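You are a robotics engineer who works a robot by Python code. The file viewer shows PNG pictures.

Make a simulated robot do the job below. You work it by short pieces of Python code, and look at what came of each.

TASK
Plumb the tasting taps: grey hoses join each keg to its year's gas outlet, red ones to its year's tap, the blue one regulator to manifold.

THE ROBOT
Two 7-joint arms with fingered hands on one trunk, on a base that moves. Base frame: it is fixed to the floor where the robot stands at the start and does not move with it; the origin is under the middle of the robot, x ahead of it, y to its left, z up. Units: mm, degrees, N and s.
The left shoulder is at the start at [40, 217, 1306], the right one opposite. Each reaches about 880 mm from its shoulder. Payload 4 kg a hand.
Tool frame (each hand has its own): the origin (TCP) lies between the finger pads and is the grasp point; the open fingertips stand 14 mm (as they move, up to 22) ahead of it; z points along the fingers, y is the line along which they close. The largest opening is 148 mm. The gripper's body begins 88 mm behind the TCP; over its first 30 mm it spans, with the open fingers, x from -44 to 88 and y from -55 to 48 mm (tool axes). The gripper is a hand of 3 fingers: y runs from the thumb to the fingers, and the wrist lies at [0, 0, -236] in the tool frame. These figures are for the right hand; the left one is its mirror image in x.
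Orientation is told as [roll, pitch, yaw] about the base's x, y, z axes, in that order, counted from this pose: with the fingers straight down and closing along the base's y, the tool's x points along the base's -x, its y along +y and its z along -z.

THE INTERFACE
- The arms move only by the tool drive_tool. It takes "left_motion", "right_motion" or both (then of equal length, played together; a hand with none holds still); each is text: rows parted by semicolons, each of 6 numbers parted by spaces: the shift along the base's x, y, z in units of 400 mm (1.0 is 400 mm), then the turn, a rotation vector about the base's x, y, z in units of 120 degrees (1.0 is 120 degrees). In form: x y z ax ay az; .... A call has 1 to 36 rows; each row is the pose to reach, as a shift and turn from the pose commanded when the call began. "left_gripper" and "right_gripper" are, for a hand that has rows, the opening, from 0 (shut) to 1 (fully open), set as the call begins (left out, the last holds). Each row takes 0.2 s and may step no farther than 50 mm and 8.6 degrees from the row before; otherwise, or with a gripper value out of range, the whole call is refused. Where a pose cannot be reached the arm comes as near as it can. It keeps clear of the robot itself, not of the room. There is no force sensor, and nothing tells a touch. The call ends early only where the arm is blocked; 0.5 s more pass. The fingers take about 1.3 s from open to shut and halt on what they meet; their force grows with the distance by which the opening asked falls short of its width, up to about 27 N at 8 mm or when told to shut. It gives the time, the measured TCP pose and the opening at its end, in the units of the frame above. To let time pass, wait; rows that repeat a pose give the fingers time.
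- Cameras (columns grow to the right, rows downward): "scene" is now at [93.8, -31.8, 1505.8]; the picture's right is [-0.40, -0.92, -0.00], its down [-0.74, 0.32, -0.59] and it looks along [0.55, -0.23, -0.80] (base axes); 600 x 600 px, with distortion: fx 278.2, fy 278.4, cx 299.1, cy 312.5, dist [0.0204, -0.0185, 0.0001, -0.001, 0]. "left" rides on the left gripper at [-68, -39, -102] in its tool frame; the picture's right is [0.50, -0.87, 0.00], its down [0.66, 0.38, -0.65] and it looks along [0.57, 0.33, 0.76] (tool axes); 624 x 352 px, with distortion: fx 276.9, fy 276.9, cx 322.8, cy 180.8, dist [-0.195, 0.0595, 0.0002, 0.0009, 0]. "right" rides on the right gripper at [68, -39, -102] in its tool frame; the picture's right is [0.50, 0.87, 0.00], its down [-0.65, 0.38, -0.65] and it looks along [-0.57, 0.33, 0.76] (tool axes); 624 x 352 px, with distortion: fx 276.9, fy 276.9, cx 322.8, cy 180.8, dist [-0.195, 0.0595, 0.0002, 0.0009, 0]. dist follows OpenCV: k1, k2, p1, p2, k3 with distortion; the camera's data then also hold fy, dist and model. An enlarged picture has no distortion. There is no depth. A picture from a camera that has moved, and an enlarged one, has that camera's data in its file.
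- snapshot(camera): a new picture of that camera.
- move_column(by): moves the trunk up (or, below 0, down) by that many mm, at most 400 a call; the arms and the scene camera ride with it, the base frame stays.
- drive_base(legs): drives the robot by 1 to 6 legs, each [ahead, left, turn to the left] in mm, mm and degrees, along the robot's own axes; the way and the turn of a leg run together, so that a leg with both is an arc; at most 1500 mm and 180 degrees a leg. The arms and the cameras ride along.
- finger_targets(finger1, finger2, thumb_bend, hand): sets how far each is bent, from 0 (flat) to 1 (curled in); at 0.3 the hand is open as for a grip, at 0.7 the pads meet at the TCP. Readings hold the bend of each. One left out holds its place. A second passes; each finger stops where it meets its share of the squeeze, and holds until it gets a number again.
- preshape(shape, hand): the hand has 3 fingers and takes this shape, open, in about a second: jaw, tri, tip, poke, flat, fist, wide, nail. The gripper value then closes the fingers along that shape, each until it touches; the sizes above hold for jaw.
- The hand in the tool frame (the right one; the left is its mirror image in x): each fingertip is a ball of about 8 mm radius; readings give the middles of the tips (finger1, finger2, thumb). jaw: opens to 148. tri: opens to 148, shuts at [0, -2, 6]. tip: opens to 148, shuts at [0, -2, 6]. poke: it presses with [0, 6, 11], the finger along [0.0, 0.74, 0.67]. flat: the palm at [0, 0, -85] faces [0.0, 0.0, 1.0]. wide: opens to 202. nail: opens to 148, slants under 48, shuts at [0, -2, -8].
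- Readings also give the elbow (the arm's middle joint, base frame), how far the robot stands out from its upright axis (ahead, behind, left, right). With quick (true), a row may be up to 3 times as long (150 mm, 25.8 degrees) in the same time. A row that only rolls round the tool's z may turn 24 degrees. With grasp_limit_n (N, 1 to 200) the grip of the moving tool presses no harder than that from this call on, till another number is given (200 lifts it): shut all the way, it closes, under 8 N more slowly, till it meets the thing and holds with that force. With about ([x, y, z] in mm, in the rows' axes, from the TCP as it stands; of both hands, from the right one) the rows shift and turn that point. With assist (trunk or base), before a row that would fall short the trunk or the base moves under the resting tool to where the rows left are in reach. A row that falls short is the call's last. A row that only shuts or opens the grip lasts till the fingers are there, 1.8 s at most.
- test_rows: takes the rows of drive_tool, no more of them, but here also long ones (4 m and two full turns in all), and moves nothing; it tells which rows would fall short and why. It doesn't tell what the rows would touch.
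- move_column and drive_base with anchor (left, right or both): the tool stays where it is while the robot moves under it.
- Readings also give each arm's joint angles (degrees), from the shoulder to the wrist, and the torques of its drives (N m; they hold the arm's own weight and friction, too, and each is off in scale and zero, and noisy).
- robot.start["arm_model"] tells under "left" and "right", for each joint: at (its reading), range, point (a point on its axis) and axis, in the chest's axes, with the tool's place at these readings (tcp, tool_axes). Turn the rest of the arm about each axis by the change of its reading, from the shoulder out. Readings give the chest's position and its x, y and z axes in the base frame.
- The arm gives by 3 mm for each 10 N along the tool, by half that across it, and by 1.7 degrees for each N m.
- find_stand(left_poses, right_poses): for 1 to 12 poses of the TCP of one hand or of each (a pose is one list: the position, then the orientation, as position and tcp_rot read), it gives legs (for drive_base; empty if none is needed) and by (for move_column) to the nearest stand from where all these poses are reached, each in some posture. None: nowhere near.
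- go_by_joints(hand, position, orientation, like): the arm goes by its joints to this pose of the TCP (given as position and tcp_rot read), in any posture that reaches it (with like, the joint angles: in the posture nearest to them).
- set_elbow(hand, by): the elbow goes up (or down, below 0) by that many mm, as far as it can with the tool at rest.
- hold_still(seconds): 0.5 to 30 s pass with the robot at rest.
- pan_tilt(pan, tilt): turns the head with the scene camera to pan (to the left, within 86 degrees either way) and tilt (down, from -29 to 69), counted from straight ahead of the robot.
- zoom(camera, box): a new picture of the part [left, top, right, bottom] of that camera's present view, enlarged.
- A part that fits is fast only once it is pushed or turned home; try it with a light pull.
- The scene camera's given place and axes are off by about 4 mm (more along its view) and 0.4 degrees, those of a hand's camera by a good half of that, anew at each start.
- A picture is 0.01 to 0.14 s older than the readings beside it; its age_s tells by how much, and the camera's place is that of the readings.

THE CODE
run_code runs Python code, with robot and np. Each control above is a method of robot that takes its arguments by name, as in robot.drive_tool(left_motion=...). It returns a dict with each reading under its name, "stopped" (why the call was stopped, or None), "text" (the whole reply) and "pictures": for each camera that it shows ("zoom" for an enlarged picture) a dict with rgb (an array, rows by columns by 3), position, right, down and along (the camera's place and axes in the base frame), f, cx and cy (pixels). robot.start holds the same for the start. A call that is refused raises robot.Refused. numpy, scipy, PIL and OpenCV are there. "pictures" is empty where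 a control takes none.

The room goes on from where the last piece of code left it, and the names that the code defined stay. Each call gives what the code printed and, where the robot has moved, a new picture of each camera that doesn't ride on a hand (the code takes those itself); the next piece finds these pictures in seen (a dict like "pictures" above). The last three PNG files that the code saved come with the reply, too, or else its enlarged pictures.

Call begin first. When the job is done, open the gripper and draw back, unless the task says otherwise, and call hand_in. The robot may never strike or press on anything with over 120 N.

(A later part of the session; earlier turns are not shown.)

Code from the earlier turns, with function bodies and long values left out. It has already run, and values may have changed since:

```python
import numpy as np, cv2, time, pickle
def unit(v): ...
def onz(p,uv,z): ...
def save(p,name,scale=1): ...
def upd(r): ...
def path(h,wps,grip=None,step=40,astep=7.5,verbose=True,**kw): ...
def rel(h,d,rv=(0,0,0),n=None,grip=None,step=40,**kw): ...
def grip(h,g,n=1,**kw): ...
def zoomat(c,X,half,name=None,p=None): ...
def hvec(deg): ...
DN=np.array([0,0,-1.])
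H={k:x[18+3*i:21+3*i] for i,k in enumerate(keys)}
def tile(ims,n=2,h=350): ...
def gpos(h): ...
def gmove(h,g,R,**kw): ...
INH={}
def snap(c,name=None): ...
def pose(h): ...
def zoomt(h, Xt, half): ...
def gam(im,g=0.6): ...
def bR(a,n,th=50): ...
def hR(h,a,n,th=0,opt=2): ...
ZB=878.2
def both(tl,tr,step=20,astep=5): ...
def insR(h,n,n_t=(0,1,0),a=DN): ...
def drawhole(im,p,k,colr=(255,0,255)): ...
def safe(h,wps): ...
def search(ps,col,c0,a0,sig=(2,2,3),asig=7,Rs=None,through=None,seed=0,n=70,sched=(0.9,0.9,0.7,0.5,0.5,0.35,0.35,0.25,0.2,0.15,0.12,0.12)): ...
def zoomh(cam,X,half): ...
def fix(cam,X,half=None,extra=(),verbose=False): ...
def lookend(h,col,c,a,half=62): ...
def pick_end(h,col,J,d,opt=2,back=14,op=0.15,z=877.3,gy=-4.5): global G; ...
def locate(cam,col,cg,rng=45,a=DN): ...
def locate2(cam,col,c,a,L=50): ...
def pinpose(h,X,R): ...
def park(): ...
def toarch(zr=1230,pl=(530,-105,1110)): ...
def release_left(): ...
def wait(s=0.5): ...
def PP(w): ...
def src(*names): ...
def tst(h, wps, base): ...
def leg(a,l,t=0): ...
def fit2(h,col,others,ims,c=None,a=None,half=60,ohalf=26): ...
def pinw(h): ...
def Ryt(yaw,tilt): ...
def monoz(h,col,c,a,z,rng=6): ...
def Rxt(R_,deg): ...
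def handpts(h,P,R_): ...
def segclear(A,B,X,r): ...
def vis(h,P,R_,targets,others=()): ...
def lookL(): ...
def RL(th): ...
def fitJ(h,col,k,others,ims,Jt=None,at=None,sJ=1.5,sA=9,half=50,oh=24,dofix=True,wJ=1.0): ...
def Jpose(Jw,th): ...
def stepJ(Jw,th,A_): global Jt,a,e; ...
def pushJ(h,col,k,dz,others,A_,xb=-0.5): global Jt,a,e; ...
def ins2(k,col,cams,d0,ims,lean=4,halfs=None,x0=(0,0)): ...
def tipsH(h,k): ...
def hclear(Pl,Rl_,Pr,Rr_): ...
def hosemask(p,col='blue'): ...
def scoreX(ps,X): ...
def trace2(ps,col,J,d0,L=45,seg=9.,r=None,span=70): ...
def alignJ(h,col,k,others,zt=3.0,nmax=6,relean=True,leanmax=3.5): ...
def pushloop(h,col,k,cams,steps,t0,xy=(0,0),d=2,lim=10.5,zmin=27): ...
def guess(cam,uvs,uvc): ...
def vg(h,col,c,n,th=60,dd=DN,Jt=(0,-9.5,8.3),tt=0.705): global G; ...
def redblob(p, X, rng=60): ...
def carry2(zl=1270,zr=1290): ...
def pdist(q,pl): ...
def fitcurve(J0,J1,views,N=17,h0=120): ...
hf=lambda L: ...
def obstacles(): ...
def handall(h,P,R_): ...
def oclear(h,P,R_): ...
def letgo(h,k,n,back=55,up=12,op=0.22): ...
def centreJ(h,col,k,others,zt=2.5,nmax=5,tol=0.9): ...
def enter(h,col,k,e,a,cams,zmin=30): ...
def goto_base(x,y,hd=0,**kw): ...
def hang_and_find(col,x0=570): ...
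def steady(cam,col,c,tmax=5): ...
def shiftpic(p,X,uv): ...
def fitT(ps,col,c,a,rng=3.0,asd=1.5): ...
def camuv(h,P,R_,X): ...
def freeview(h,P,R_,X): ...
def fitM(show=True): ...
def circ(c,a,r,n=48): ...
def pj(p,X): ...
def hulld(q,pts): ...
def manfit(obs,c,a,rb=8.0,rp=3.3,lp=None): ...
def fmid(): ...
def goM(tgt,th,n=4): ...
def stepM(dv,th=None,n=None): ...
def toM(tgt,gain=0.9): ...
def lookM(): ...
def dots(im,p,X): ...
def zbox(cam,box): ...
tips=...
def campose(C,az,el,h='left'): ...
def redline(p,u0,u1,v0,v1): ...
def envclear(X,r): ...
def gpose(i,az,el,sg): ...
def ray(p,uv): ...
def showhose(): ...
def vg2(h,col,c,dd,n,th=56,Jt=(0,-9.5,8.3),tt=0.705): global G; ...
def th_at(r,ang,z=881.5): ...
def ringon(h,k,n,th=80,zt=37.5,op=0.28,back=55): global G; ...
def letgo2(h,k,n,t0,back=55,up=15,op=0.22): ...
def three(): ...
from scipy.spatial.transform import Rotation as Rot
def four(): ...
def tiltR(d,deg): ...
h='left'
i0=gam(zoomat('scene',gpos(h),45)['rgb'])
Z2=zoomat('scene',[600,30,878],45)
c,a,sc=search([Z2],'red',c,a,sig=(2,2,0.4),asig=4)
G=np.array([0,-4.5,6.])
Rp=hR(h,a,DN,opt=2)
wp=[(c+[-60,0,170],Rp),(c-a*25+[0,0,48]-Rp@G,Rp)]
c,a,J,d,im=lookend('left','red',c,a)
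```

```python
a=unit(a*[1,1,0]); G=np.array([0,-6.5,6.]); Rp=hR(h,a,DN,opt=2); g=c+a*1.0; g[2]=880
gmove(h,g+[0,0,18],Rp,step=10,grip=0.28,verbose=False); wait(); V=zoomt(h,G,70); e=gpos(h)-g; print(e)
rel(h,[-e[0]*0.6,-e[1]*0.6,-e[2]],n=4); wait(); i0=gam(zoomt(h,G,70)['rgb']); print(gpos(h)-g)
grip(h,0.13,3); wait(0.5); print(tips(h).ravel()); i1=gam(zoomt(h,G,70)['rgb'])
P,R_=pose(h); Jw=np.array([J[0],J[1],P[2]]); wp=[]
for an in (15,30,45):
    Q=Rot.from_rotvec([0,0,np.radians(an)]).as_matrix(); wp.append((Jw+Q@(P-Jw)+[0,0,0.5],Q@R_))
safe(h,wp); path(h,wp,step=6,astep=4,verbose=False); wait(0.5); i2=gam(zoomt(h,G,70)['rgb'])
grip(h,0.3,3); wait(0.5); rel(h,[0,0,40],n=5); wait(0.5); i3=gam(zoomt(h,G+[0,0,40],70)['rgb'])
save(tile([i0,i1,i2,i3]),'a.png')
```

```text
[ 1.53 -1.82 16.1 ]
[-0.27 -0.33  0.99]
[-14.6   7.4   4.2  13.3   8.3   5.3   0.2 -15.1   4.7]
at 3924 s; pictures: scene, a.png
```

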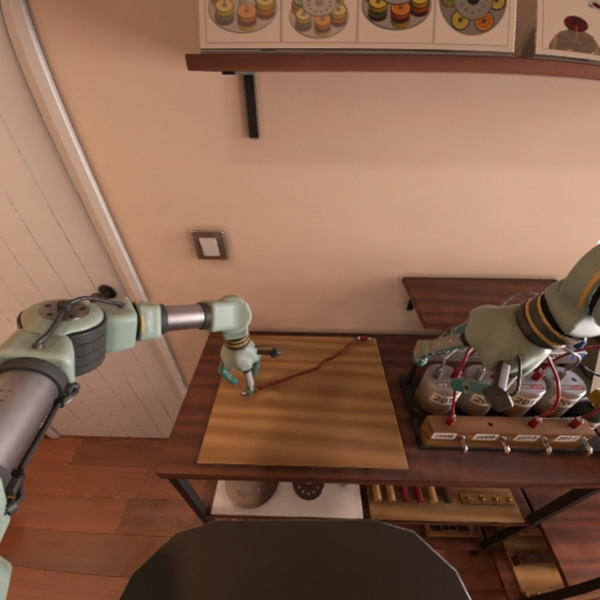

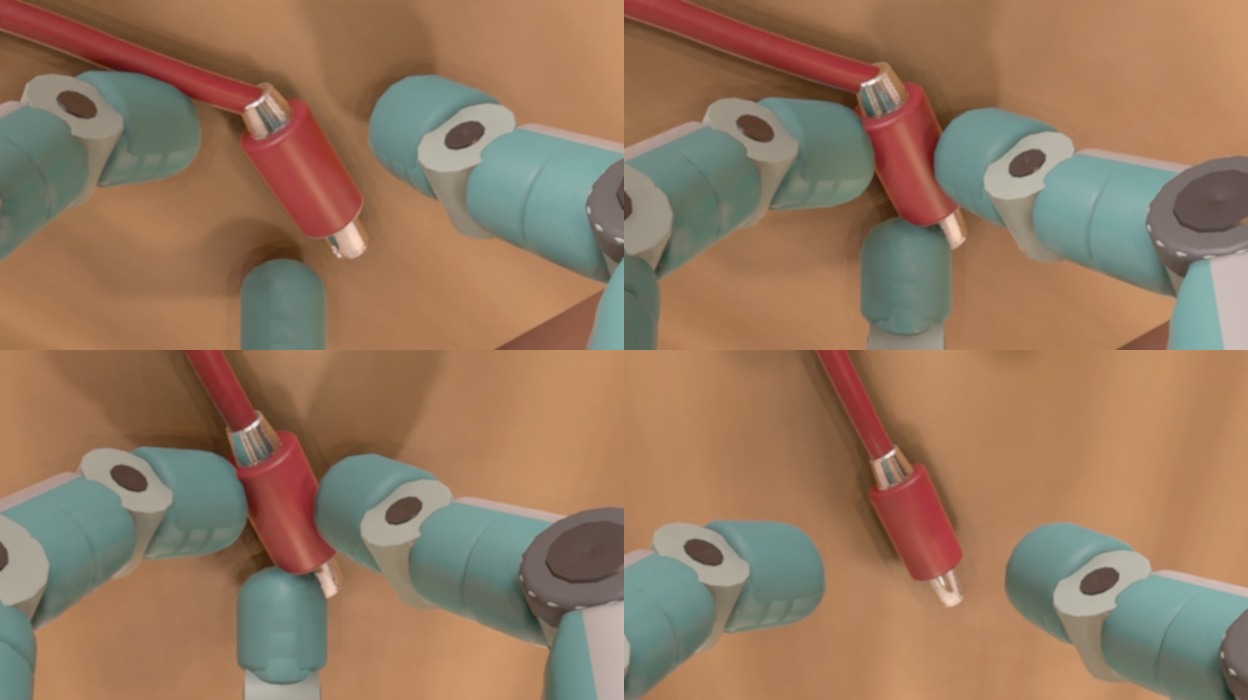

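```python
a=Rot.from_rotvec([0,0,np.radians(45)]).as_matrix()@a; c=J+20.7*a; c[2]=ZB
G=np.array([0,-4.5,6.]); Rp=hR(h,a,DN,opt=2)
path(h,[(c-a*38+[0,0,42]-Rp@G,Rp)],grip=0.42,step=15); wait(1)
c,a,J,d,im=lookend('left','red',c,a); save(im,'a.png')
```

```text
left at [598.6  18.1 927.1] rpy [  0.2  -0.1 -62. ] err [-2.83  0.58  0.9 ] 0.2 gap 61.6
plug [583.67  44.03 878.14] [-0.4   0.91  0.07] 57.2 J [591.98  25.12 876.76] d [ 0.41 -0.91 -0.09] score 0.87
at 3926 s; pictures: scene, a.png
```

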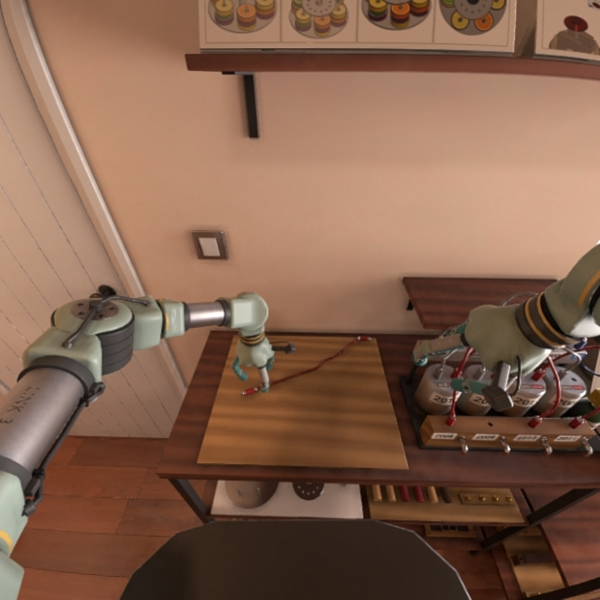

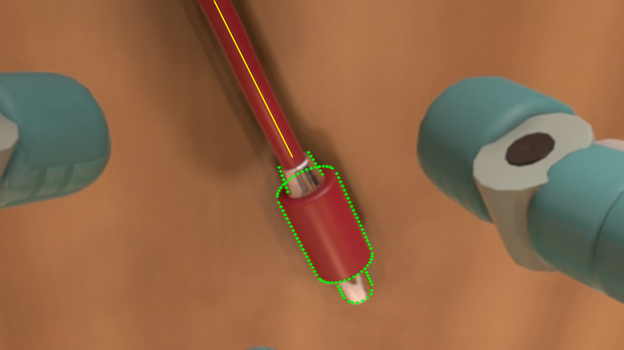

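```python
im=pick_end('left','red',J,d,back=12,z=877.0); save(tile(im[:2]),'a.png'); save(gam(im[2]),'b.png')
```

```text
[-0.49 -0.4  11.3 ]
[-0.87  0.14  0.58] [877.74 877.7  878.2 ]
[ 3.1  5.5  0.9  9.2  5.1  6.1 -0.1 -9.2  5.4] 0.9
[ 3.1  5.5  0.9  9.2  5.1  6.1 -0.1 -9.2  5.4] 0.9
at 3935 s; pictures: scene, a.png, b.png
```

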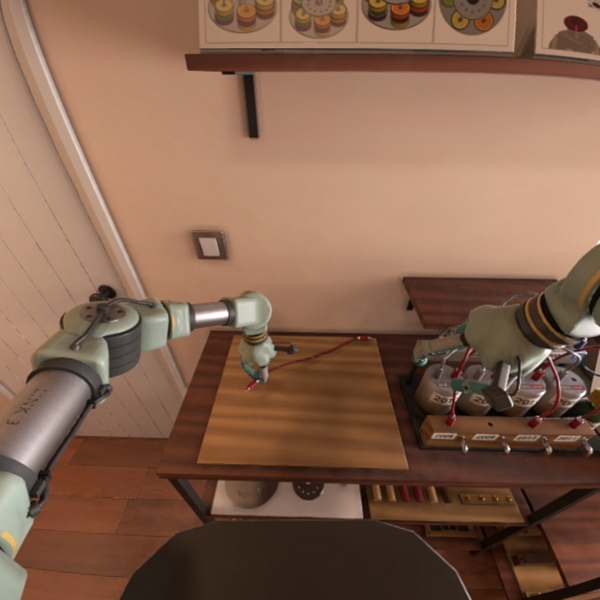

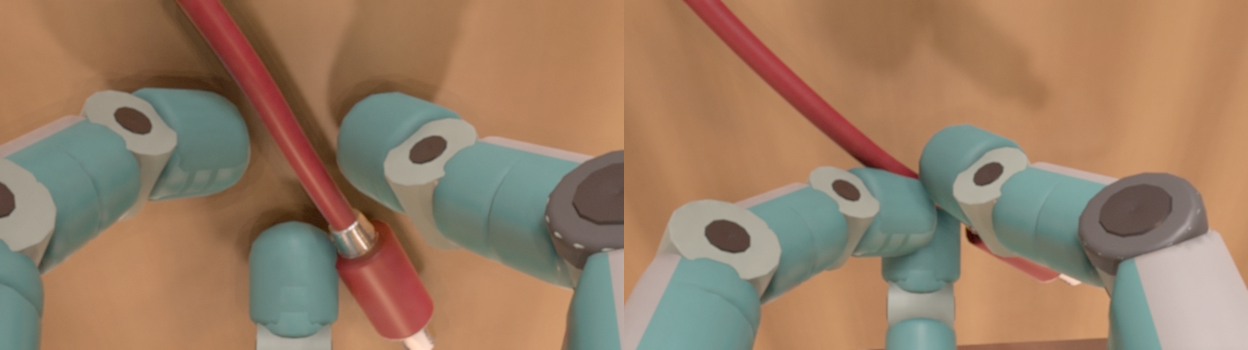

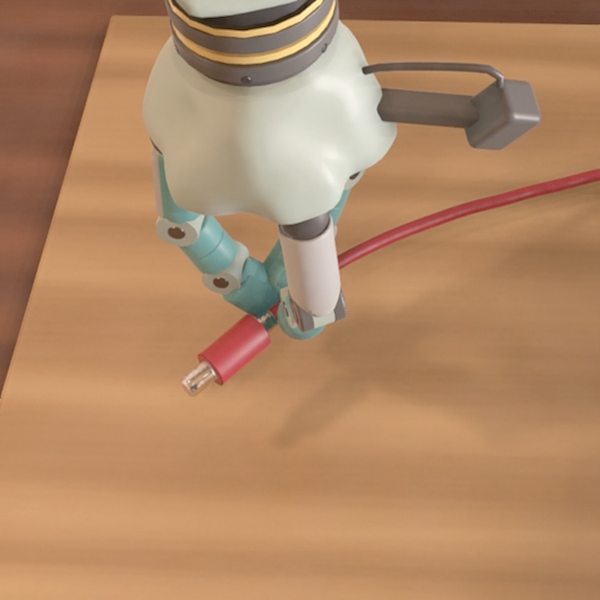

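```python
c,a,pts=hang_and_find('red',x0=590)
```

```text
left at [ 499.   -89.1 1377.9] rpy [  49.8   -6.6 -108.3] err [-1.   0.9 -2.1] 0.1 gap 0.9
[ 3.8  5.4  1.1  9.6  5.   7.7 -0.1 -9.2  5.4]
right at [ 429.  -309.  1129.3] rpy [ 27.8   0.2 -59.9] err [-1.   1.  -0.7] 0.3 gap 59.6
located [ 495.05 -199.01 1041.97] [-0.   -0.03 -1.  ] [47.0, 50.4] t -50.0 10.613194704055786
plug [ 490.06 -199.06 1043.16] [-0.06 -0.02 -1.  ] [47.6, 53.6] trace 2.00 [[1.3, 0.5, 20.7], [1.1, -0.8, 29.5], [0.9, -1.4, 38.5], [0.7, -1.1, 47.5], [0.5, -0.9, 56.5], [0.3, -0.7, 65.5], [0.1, -0.5, 74.5]]
at 3958 s; pictures: scene, z.png
```

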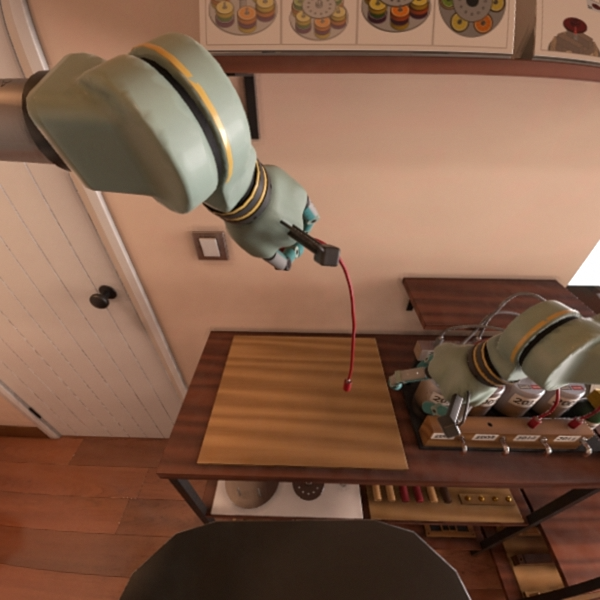

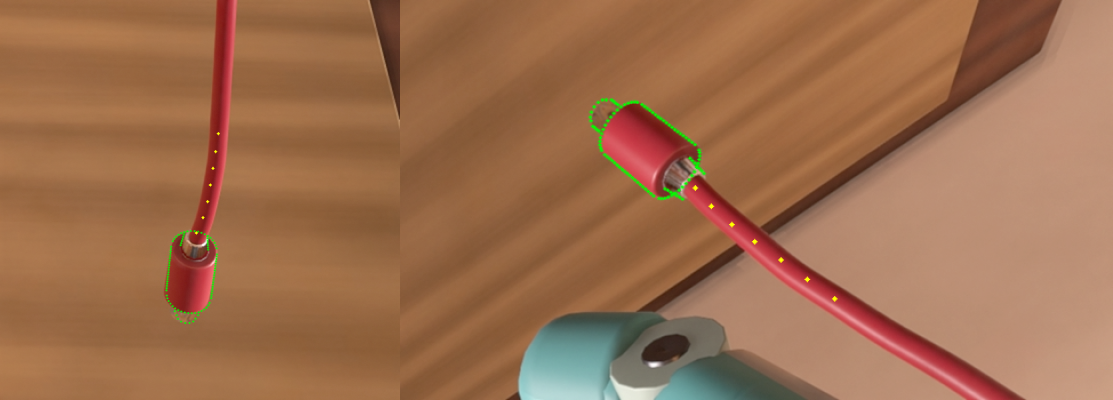

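```python
rel('left',[40,22,-22],n=14); wait(6)
c=steady('right','red',c+[40,22,-22])
```

```text
steady [ 532.1 -176.7 1022.2] [0.4 0.  0.5] [50.5, 54.2]
at 3977 s; pictures: scene, 7871_zoom.png, 7874_zoom.png, 7875_zoom.png
```

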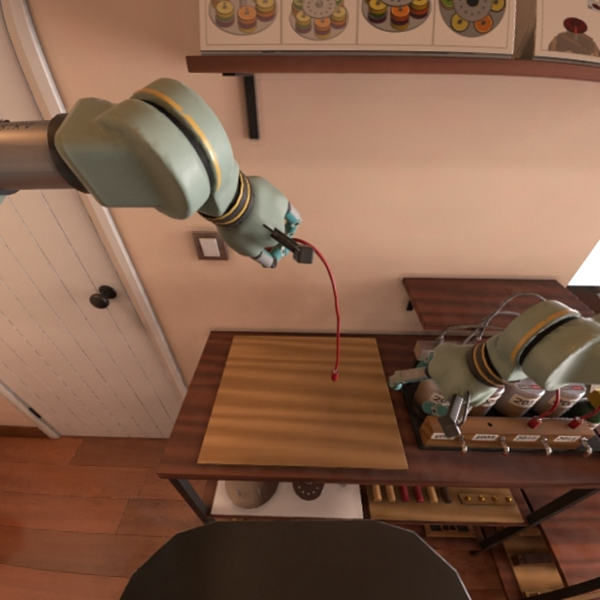

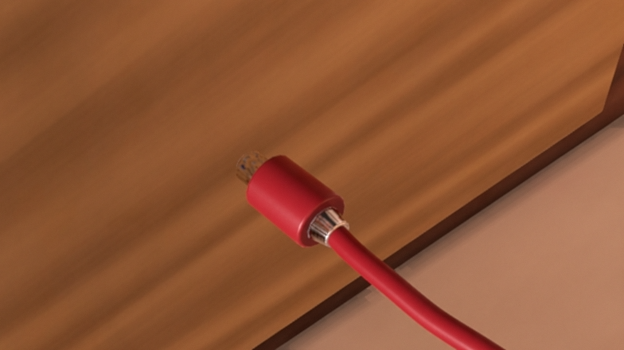

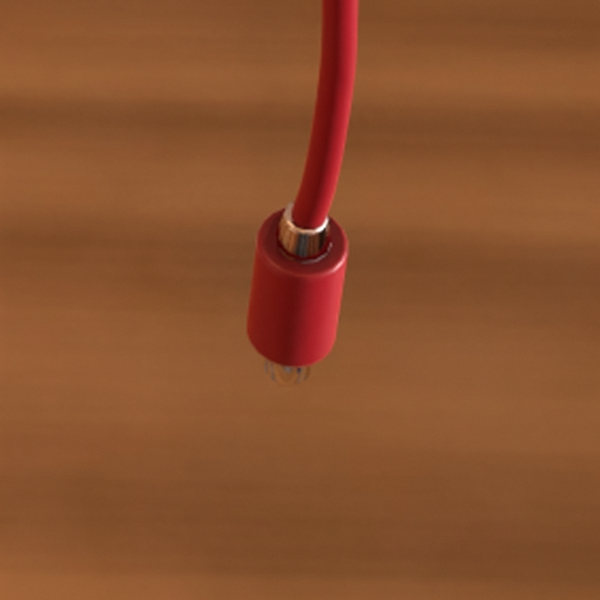

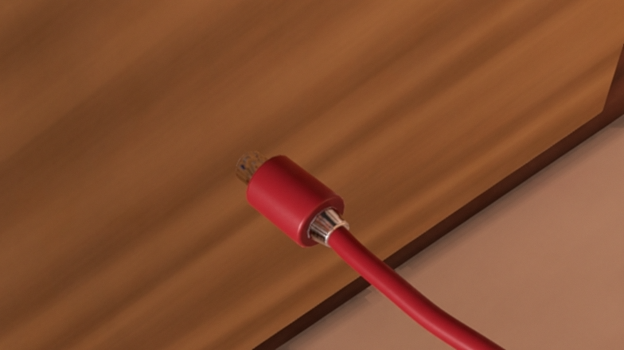

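```python
im=vg('right','red',c,hvec(35),th=58); save(tile(im),'a.png'); print(INH['right'])
```

```text
mono [ 531.7  -176.74 1022.96] atz [ 532.69 -176.65 1022.21] [55.5] J tool [ 3.04 14.9  27.22]
mono [ 533.59 -175.62 1023.51] atz [ 535.01 -175.72 1022.21] [55.9] J tool [-0.55 -9.31  9.8 ]
mono [ 532.31 -174.9  1022.18] atz [ 532.27 -174.9  1022.21] [56.2] J tool [ 0.94 -9.    7.38]
mono [ 532.18 -175.82 1022.01] atz [ 531.95 -175.8  1022.21] [53.5] J tool [  1.05 -10.48   6.4 ]
[  6.8   3.2   4.8  -7.2   2.5   6.3  -0.1 -28.5   5.7]
[  6.9   5.2   6.3  -6.7   6.7   6.3   0.3 -11.7   6.9]
plug [ 540.32 -168.68 1026.65] [ 0.37  0.11 -0.92] [30.5] tool (array([ 1.2 , -9.54, 27.52]), array([-0.13, -0.18,  0.98]))
(array([ 1.2 , -9.54, 27.52]), array([-0.13, -0.18,  0.98]))
at 3997 s; pictures: scene, a.png
```

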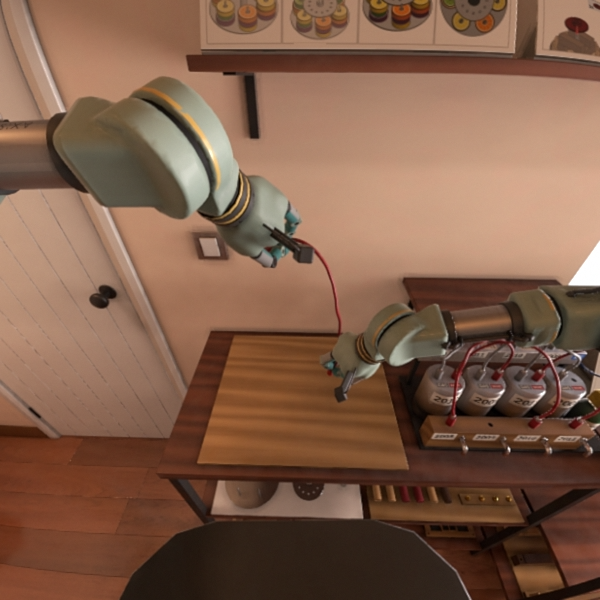

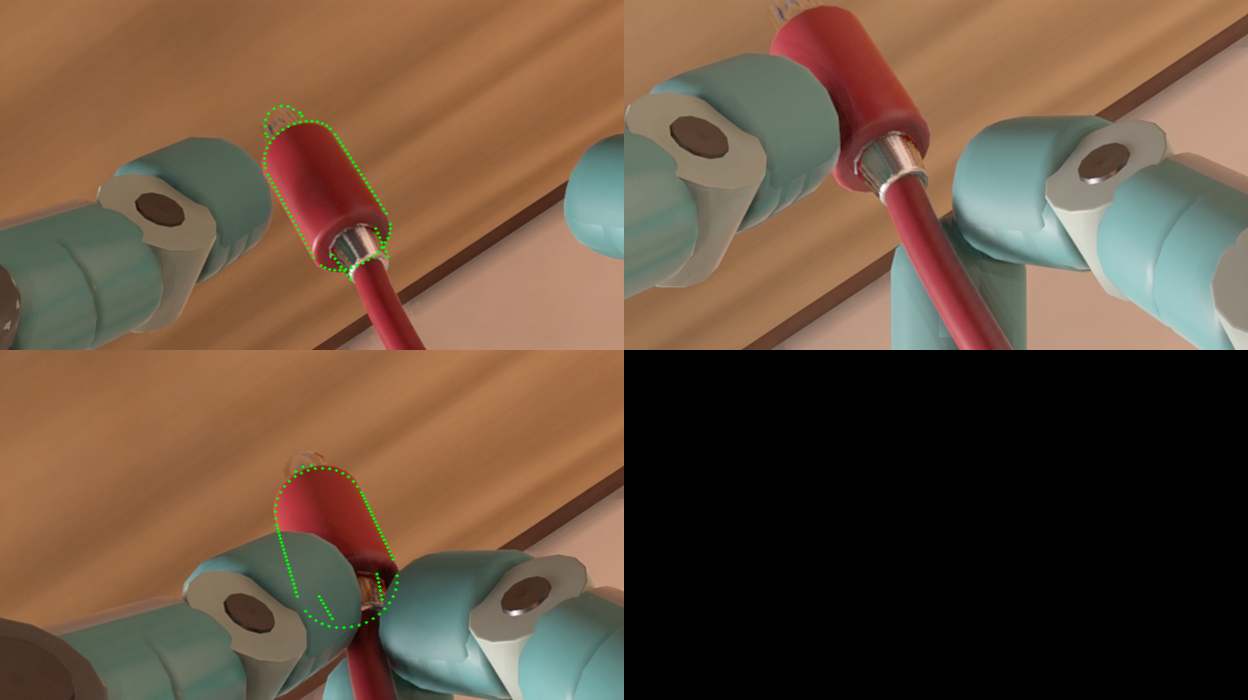

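```python
toarch(); print(tips('right').ravel(),tips('left').ravel())
save(gam(zoomt('right',[0,-4,14],50)['rgb']),'a.png'); save(gam(zoomat('scene',[520,-190,1180],130)['rgb']),'b.png')
```

```text
left at [ 535.8  -61.6 1271.9] err [ 0.86 -1.56  0.51] 0.2 q [ 120.   21. -100.  110.  113.  -91.  118.] elbow [ 360.  226. 1504.]
right at [ 518.  -220.5 1135.3] err [-1.65 -3.64  1.52] 0.5 q [ 106.   48. -109.  120.   97.  -59.   42.] elbow [ 320. -561. 1393.]
left at [ 529.5 -104.2 1108.9] err [-0.5  0.8 -1.1] 0.3 q [ 102.    8. -105.   83.  131.  -94.  100.] elbow [ 412.  148. 1396.]
right at [ 499.1 -267.5 1229.1] err [-0.9  2.5 -0.9] 0.3 q [ 116.   54. -104.  112.  134.  -75.    6.] elbow [ 280. -585. 1427.]
[  6.9   5.2   6.3  -6.7   6.7   6.3   0.3 -11.7   6.9] [ 3.8  5.4  1.1  9.8  4.1  5.7 -0.1 -9.2  5.4]
at 4005 s; pictures: scene, a.png, b.png
```

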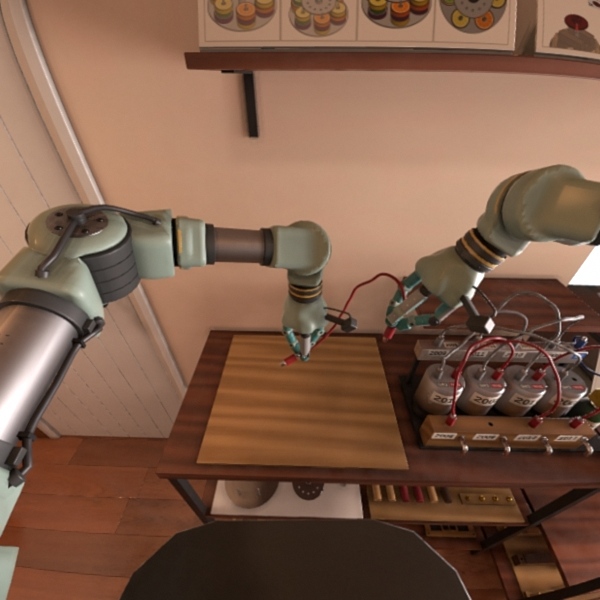

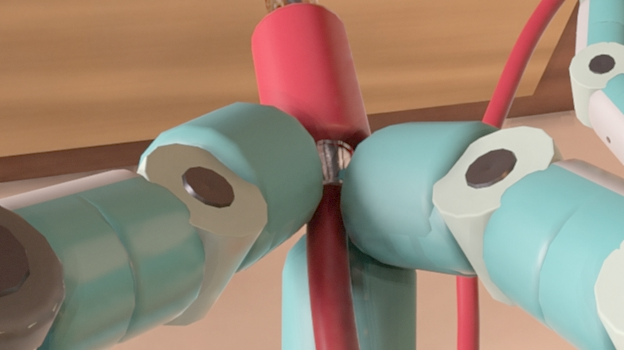

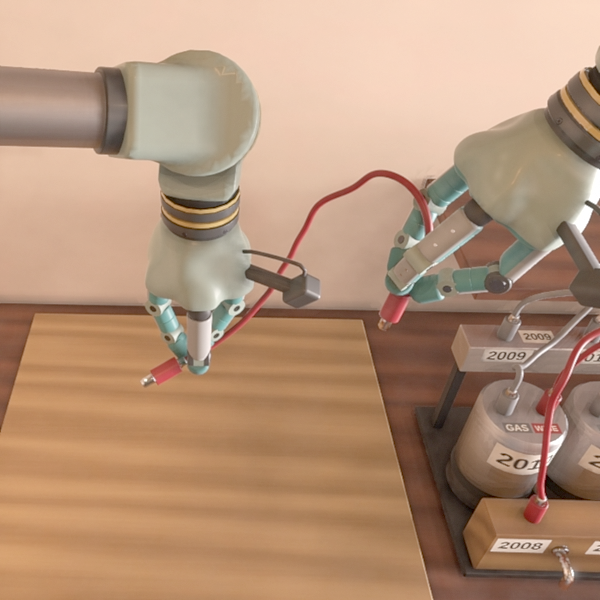

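```python
release_left(); print(tips('right').ravel())
rel('right',[45,0,70],n=10); wait(8); print(tips('right').ravel())
save(gam(zoomat('scene',[600,-200,1130],130)['rgb']),'b.png'); save(gam(snap('left')['rgb']),'a.png')
```

```text
left at [ 428.9  -18.1 1127.5] rpy [  28.     0.1 -124.5] err [-1.1  1.9 -2.5] 0.5 gap 73.1
[  7.2   6.2   6.1  -8.6   6.3   6.6   0.1 -10.4   7.6]
[  7.2   6.2   6.1  -8.6   6.3   6.6   0.1 -10.4   7.6]
at 4041 s; pictures: scene, b.png, a.png
```

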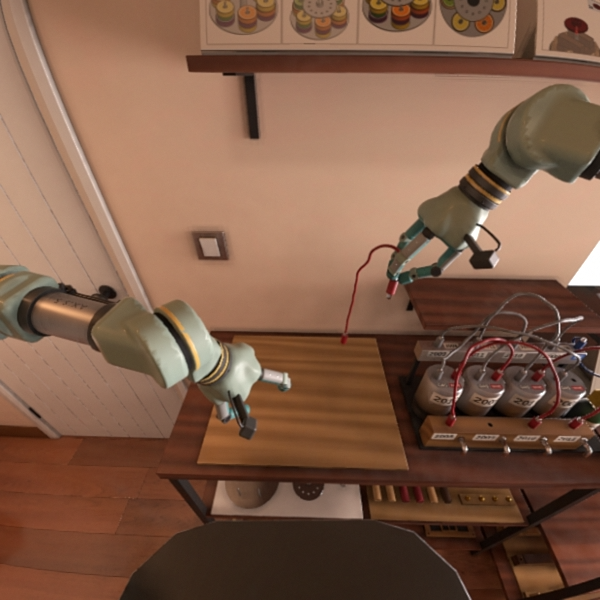

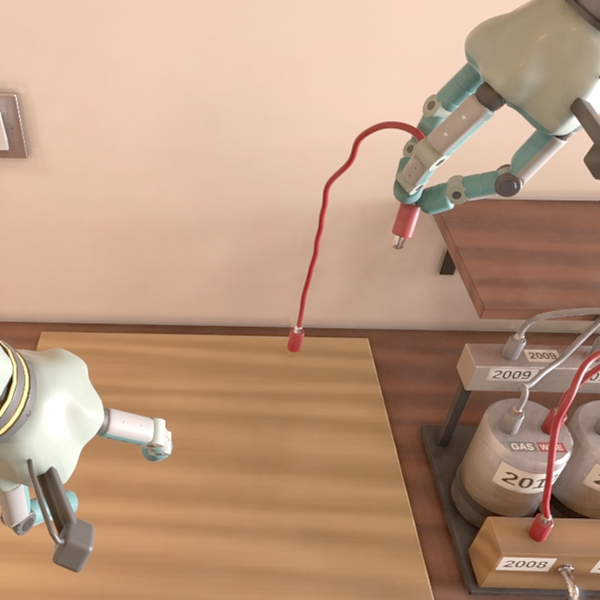

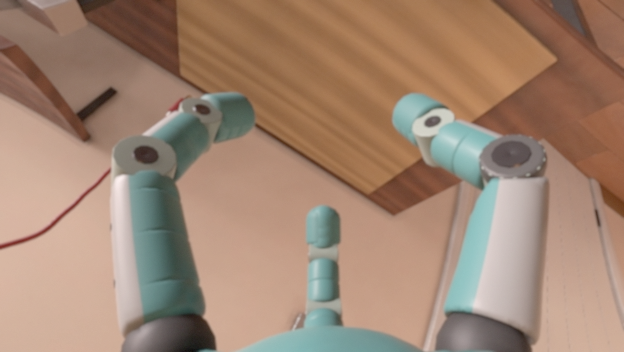

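```python
Zs=zoomat('scene',[600,-200,1130],130); X=onz(Zs,(296,341),1030); print(X)
wp=[(X+[0,0,20.7]-130*hvec(-45)+[-14,-14,50], bR(DN,hvec(-45),57))]; safe('left',wp); path('left',wp,grip=0.45,step=20); wait(3)
c,a,im,s=locate('left','red',X,30)
c,a,pts,im=locate2('left','red',c,a); save(tile(im,2,h=400),'z.png'); print(tips('right').ravel())
```

```text
[ 641.77 -211.15 1030.  ]
left at [ 535.7 -136.9 1101.9] rpy [  32.8   -0.2 -135.4] err [-0.15 -3.68  1.2 ] 0.5 gap 66.5
located [ 670.14 -217.7  1009.19] [ 0.26 -0.06 -0.96] [34.0, 37.5] t 32.0 6.27783465385437
plug [ 673.12 -218.4  1008.17] [ 0.42 -0.09 -0.9 ] [35.3, 33.5] trace 1.79 [[-8.7, 1.9, 18.7], [-7.9, 0.8, 27.6], [-7.2, 0.4, 36.5], [-6.4, 0.1, 45.5], [-5.6, -0.3, 54.4], [-4.9, -0.6, 63.4], [-4.1, -1.0, 72.4]]
[  7.2   6.2   6.1  -8.6   6.3   6.6   0.1 -10.4   7.6]
at 4046 s; pictures: scene, z.png
```

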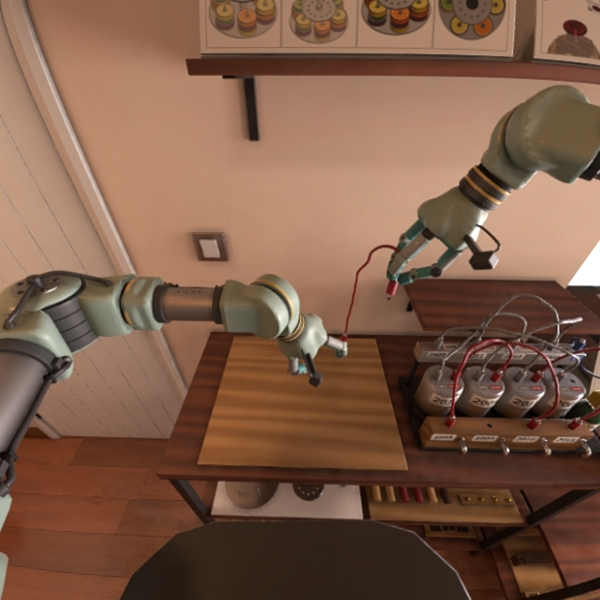

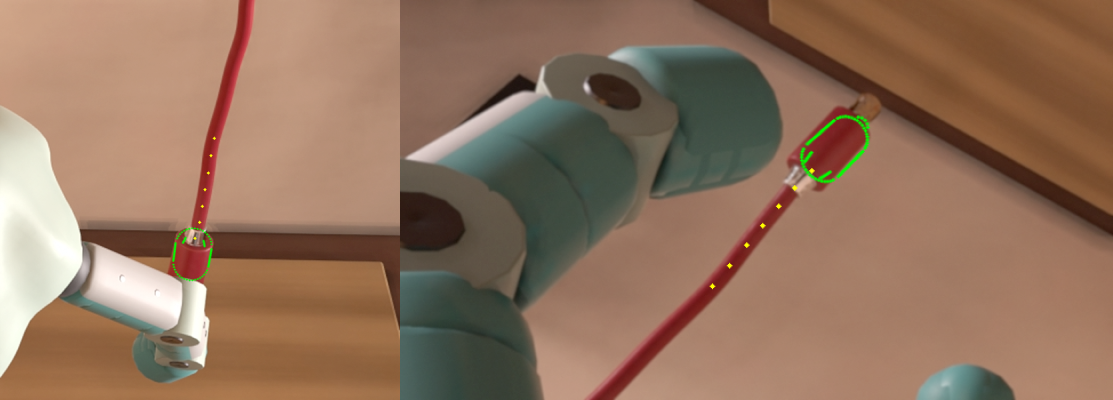

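```python
rel('left',[25,35,-15],n=5); wait(3)
c,a,im,s=locate('left','red',np.array([655,-214,1018.]),25)
c,a,pts,im=locate2('left','red',c,DN); save(tile(im,2,h=400),'z.png')
```

```text
located [ 654.15 -213.47 1022.26] [-0.11  0.07 -0.99] [50.1, 12.1] t -2.0 5.807363033294678
plug [ 653.13 -212.97 1023.4 ] [-0.16  0.12 -0.98] [53.1, 14.4] trace 1.05 [[3.2, -2.4, 20.3], [6.2, -2.7, 28.8], [9.8, -3.7, 37.0], [13.5, -4.7, 45.1], [17.8, -5.7, 53.0], [22.0, -7.4, 60.8], [27.8, -9.9, 67.1]]
at 4051 s; pictures: scene, z.png
```

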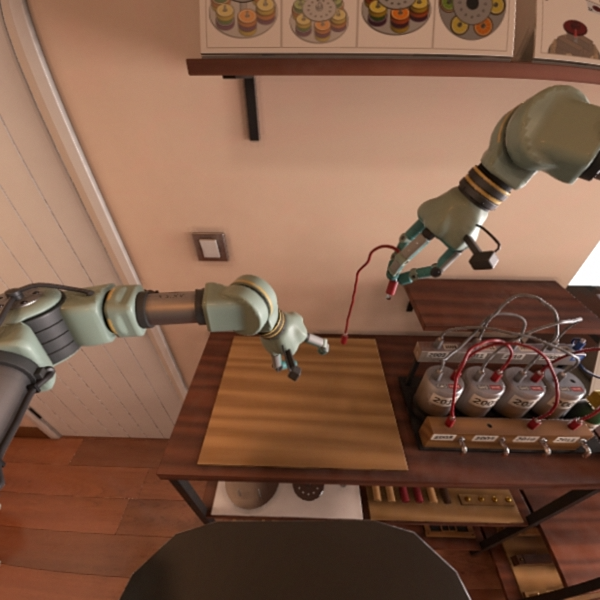

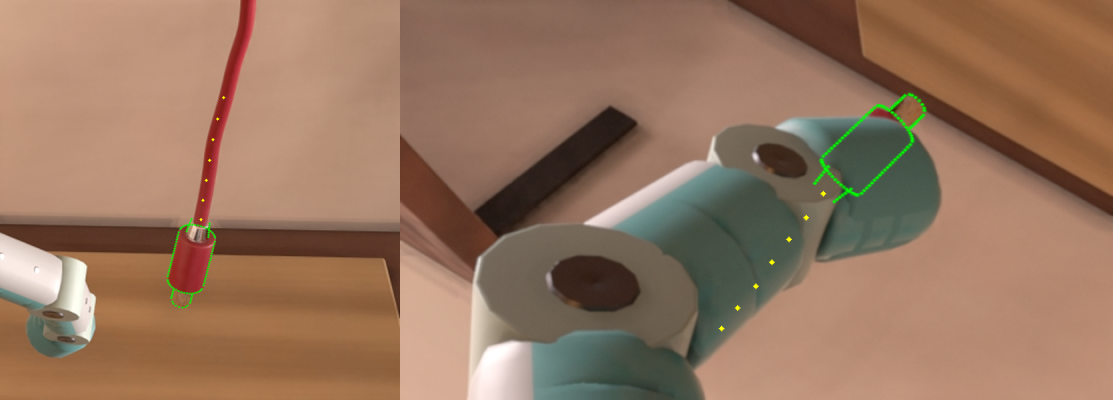

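```python
rel('left',[-32,-14,8],n=5); wait(3)
c,a,pts,im=locate2('left','red',c,DN); save(tile(im,2,h=400),'z.png')
```

```text
plug [ 651.27 -212.33 1024.64] [-0.14  0.11 -0.99] [53.4, 35.0] trace 2.00 [[2.8, -2.2, 20.4], [4.0, -2.3, 29.3], [5.2, -2.5, 38.2], [6.5, -3.5, 47.1], [7.7, -4.4, 56.0], [8.9, -5.4, 64.8], [10.1, -6.3, 73.7]]
at 4056 s; pictures: scene, z.png
```

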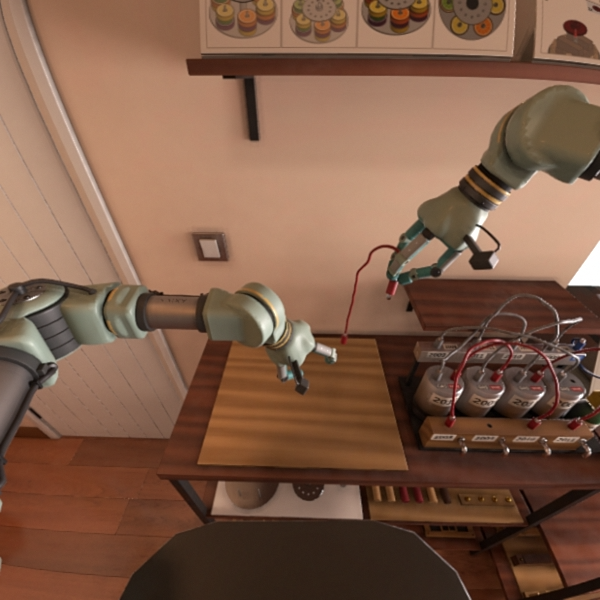

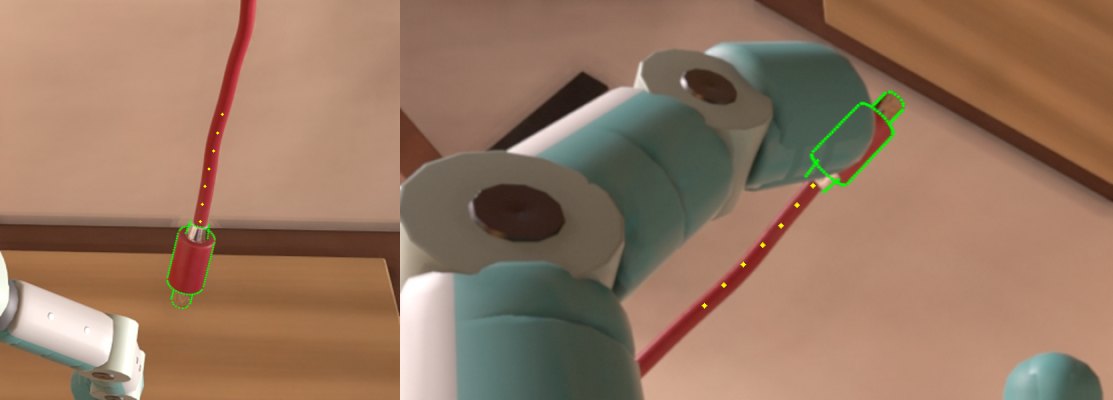

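```python
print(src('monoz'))
im=vg('left','red',c,hvec(-45),th=57,Jt=(0,-11.5,7.0)); save(tile(im),'a.png'); print(INH['left'],tips('right').ravel())
```

```text
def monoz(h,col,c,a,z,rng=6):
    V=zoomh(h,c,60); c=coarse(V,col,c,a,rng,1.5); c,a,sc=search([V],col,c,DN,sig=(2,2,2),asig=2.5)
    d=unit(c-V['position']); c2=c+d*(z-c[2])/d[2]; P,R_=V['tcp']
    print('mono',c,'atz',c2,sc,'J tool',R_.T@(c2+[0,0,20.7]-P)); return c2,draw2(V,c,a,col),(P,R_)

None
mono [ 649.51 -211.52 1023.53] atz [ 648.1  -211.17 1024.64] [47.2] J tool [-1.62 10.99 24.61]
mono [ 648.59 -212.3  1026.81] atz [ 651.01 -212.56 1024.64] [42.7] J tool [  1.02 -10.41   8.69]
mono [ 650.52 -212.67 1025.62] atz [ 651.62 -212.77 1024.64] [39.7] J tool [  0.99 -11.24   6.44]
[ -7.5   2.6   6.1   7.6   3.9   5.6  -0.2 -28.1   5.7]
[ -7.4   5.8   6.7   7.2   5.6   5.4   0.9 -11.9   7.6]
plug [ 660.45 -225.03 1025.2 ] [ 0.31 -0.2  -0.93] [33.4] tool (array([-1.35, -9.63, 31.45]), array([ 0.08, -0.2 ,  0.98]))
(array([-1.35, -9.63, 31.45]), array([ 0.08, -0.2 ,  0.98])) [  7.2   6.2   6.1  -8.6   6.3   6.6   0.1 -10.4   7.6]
at 4070 s; pictures: scene, a.png
```

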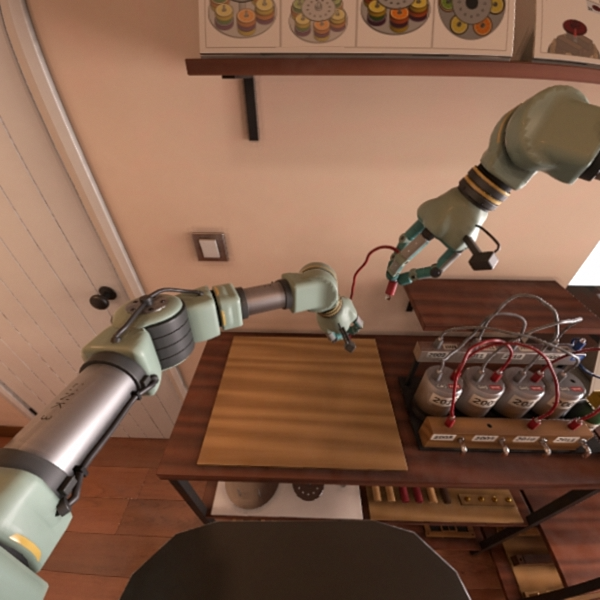

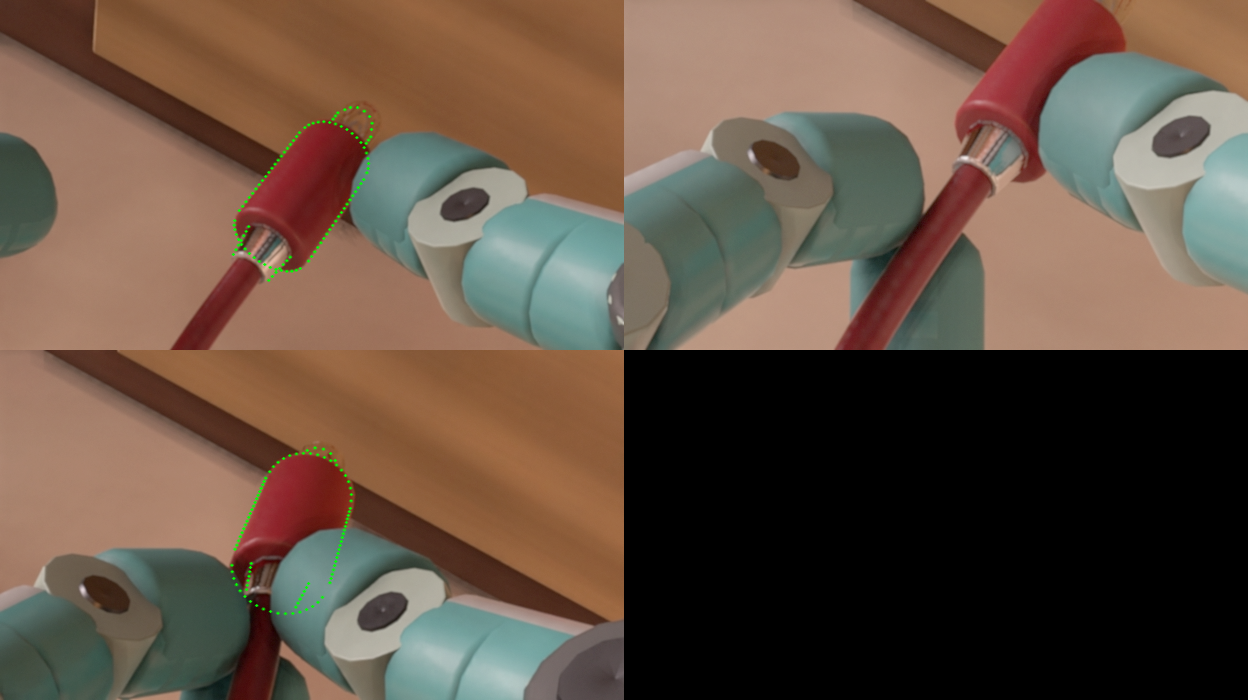

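```python
INH['left']=(np.array([0,-8,32.]),unit([0.03,-0.2,0.98])); INH['right']=(np.array([1,-8,31.]),unit([0,-0.2,0.97]))
carry2(); save(gam(zoomat('scene',[470,-110,1280],130)['rgb']),'a.png')
```

```text
left at [ 644.5 -117.5 1147.4] err [-0.58  0.2   0.56] 0.1 q [ 89.  18. -87.  85.  97. -73.  44.] elbow [ 403.  216. 1333.]
right at [ 525.  -256.1 1288.4] err [-1.2  0.7 -2.5] 0.1 q [ 119.   49. -102.  102.  142.  -82.    6.] elbow [ 290. -562. 1459.]
left at [ 476.1   17.9 1271.6] err [0.1 2.8 1.6] 0.5 q [ 114.   35.  -92.  107.  142. -101.   48.] elbow [ 333.  312. 1465.]
right at [ 475.7 -235.7 1289.8] err [-0.3 -0.8 -0.2] 0.1 q [ 131.   38. -112.  109.  145.  -88.   35.] elbow [ 294. -508. 1528.]
[ -6.6   5.6   6.2   6.8   4.8   6.1   0.9 -11.9   7.6] [  7.2   6.2   6.1  -7.4   5.    7.1  -0.3 -11.    7. ]
at 4079 s; pictures: scene, a.png
```

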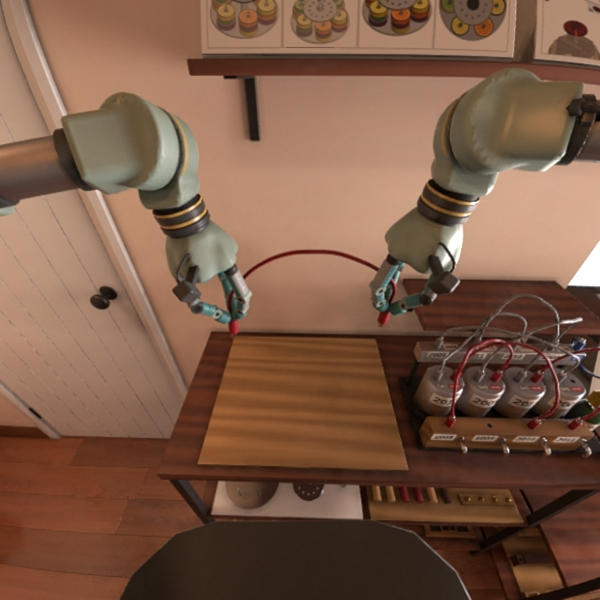

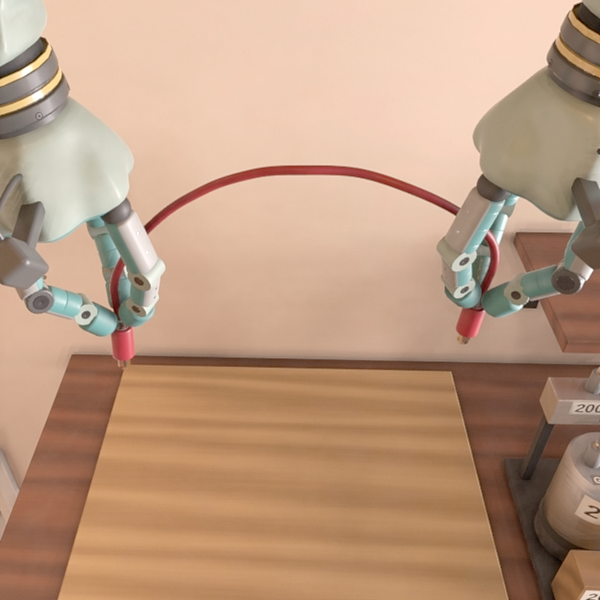

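```python
goto_base(-25,-560,0); wait(1)
print(tips('left').ravel(),tips('right').ravel()); print(pose('left')[0],pose('right')[0])
fix('scene',H['W2011'],90,verbose=True)
Z=zoomh('scene',H['W2011']+[-40,20,30],140); save(drawhole(drawhole(gam(Z['rgb']),Z,'T2009'),Z,'W2009'),'a.png')
```

```text
base [-35.9, -554.6, -0.4] None
[ -6.6   5.6   6.2   6.8   4.8   6.1   0.9 -11.9   7.6] [  7.2   6.2   6.1  -7.4   5.    7.1  -0.3 -11.    7. ]
[ 428.5 -450.6 1271.3] [ 426.1 -704.3 1290. ]
scene fix [ 0.03  0.02 -0.3  -0.02  0.01 -0.01] ['W2009', 'T2009']
at 4088 s; pictures: scene, a.png
```

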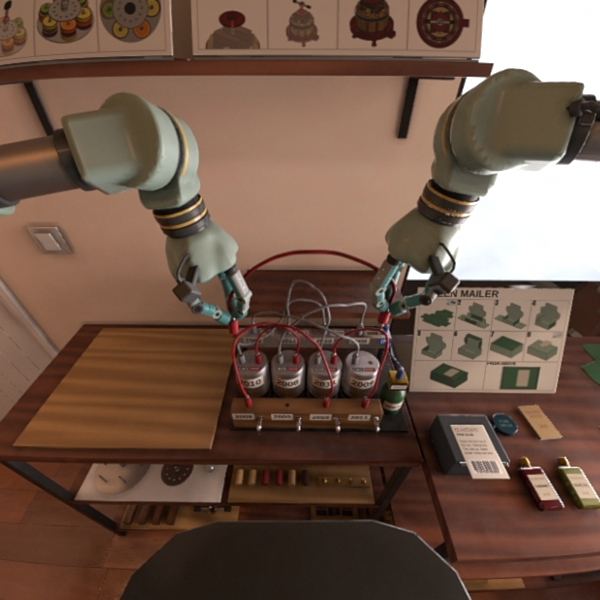

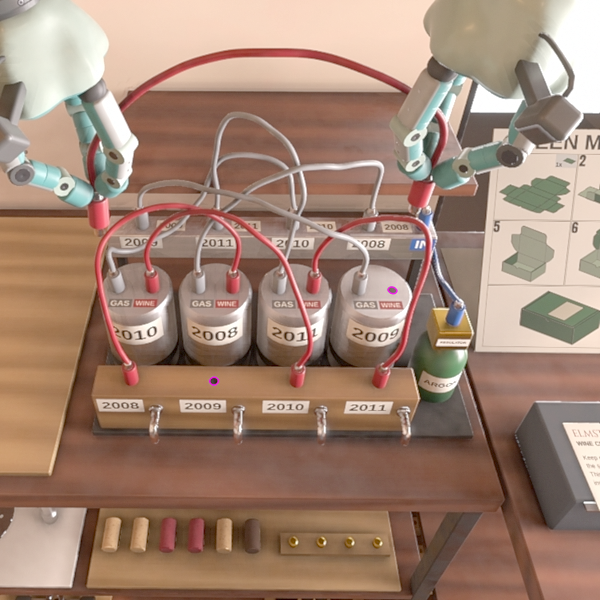

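```python
h='left'; k='T2009'
Rl=insR('left',hvec(-20)); Rr=insR('right',hvec(65))
t1=pinpose('left',H[k]+[-50,10,170],insR('left',hvec(-35))); r1=(np.array([405,-735,1235.]),Rr)
t2=pinpose('left',H[k]+[-12,0,60],Rl); r2=(np.array([400,-745,1180.]),Rr)
t3=pinpose('left',H[k]+[0,0,22],Rl); r3=(np.array([400,-745,1165.]),Rr)
safe('left',[t1,t2,t3]); safe('right',[r1,r2,r3])
both(t1,r1,step=14,astep=4); both(t2,r2,step=12,astep=4); wait(0.5)
print(tips('left').ravel(),tips('right').ravel())
save(gam(zoomh('scene',H['W2011']+[-40,20,60],140)['rgb']),'a.png'); save(tile([gam(snap('left')['rgb']),gam(snap('right')['rgb'])]),'b.png')
```

```text
left at [ 407.  -525.9 1174. ] err [-0.57 -2.85  3.37] 0.2 q [ 110.   24. -101.  117.  121.  -86.   81.] elbow [ 335. -214. 1448.]
right at [ 403.5 -737.3 1237. ] err [-1.5 -2.3  2. ] 0.3 q [ 125.   46. -110.  116.  139.  -87.   25.] elbow [  234. -1018.  1481.]
left at [ 445.8 -532.  1060.5] err [ 0.28  0.59 -0.13] 0.3 q [  97.   20. -107.  109.  104.  -81.   94.] elbow [ 360. -244. 1369.]
right at [ 401.8 -743.6 1181.5] err [1.8 1.4 1.5] 0.3 q [ 118.   48. -112.  120.  129.  -82.   26.] elbow [  241. -1027.  1450.]
[ -6.6   5.6   6.2   6.8   4.8   6.1   0.9 -11.9   7.6] [  7.2   6.2   6.1  -7.4   5.    7.1  -0.3 -11.    7. ]
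at 4095 s; pictures: scene, a.png, b.png
```

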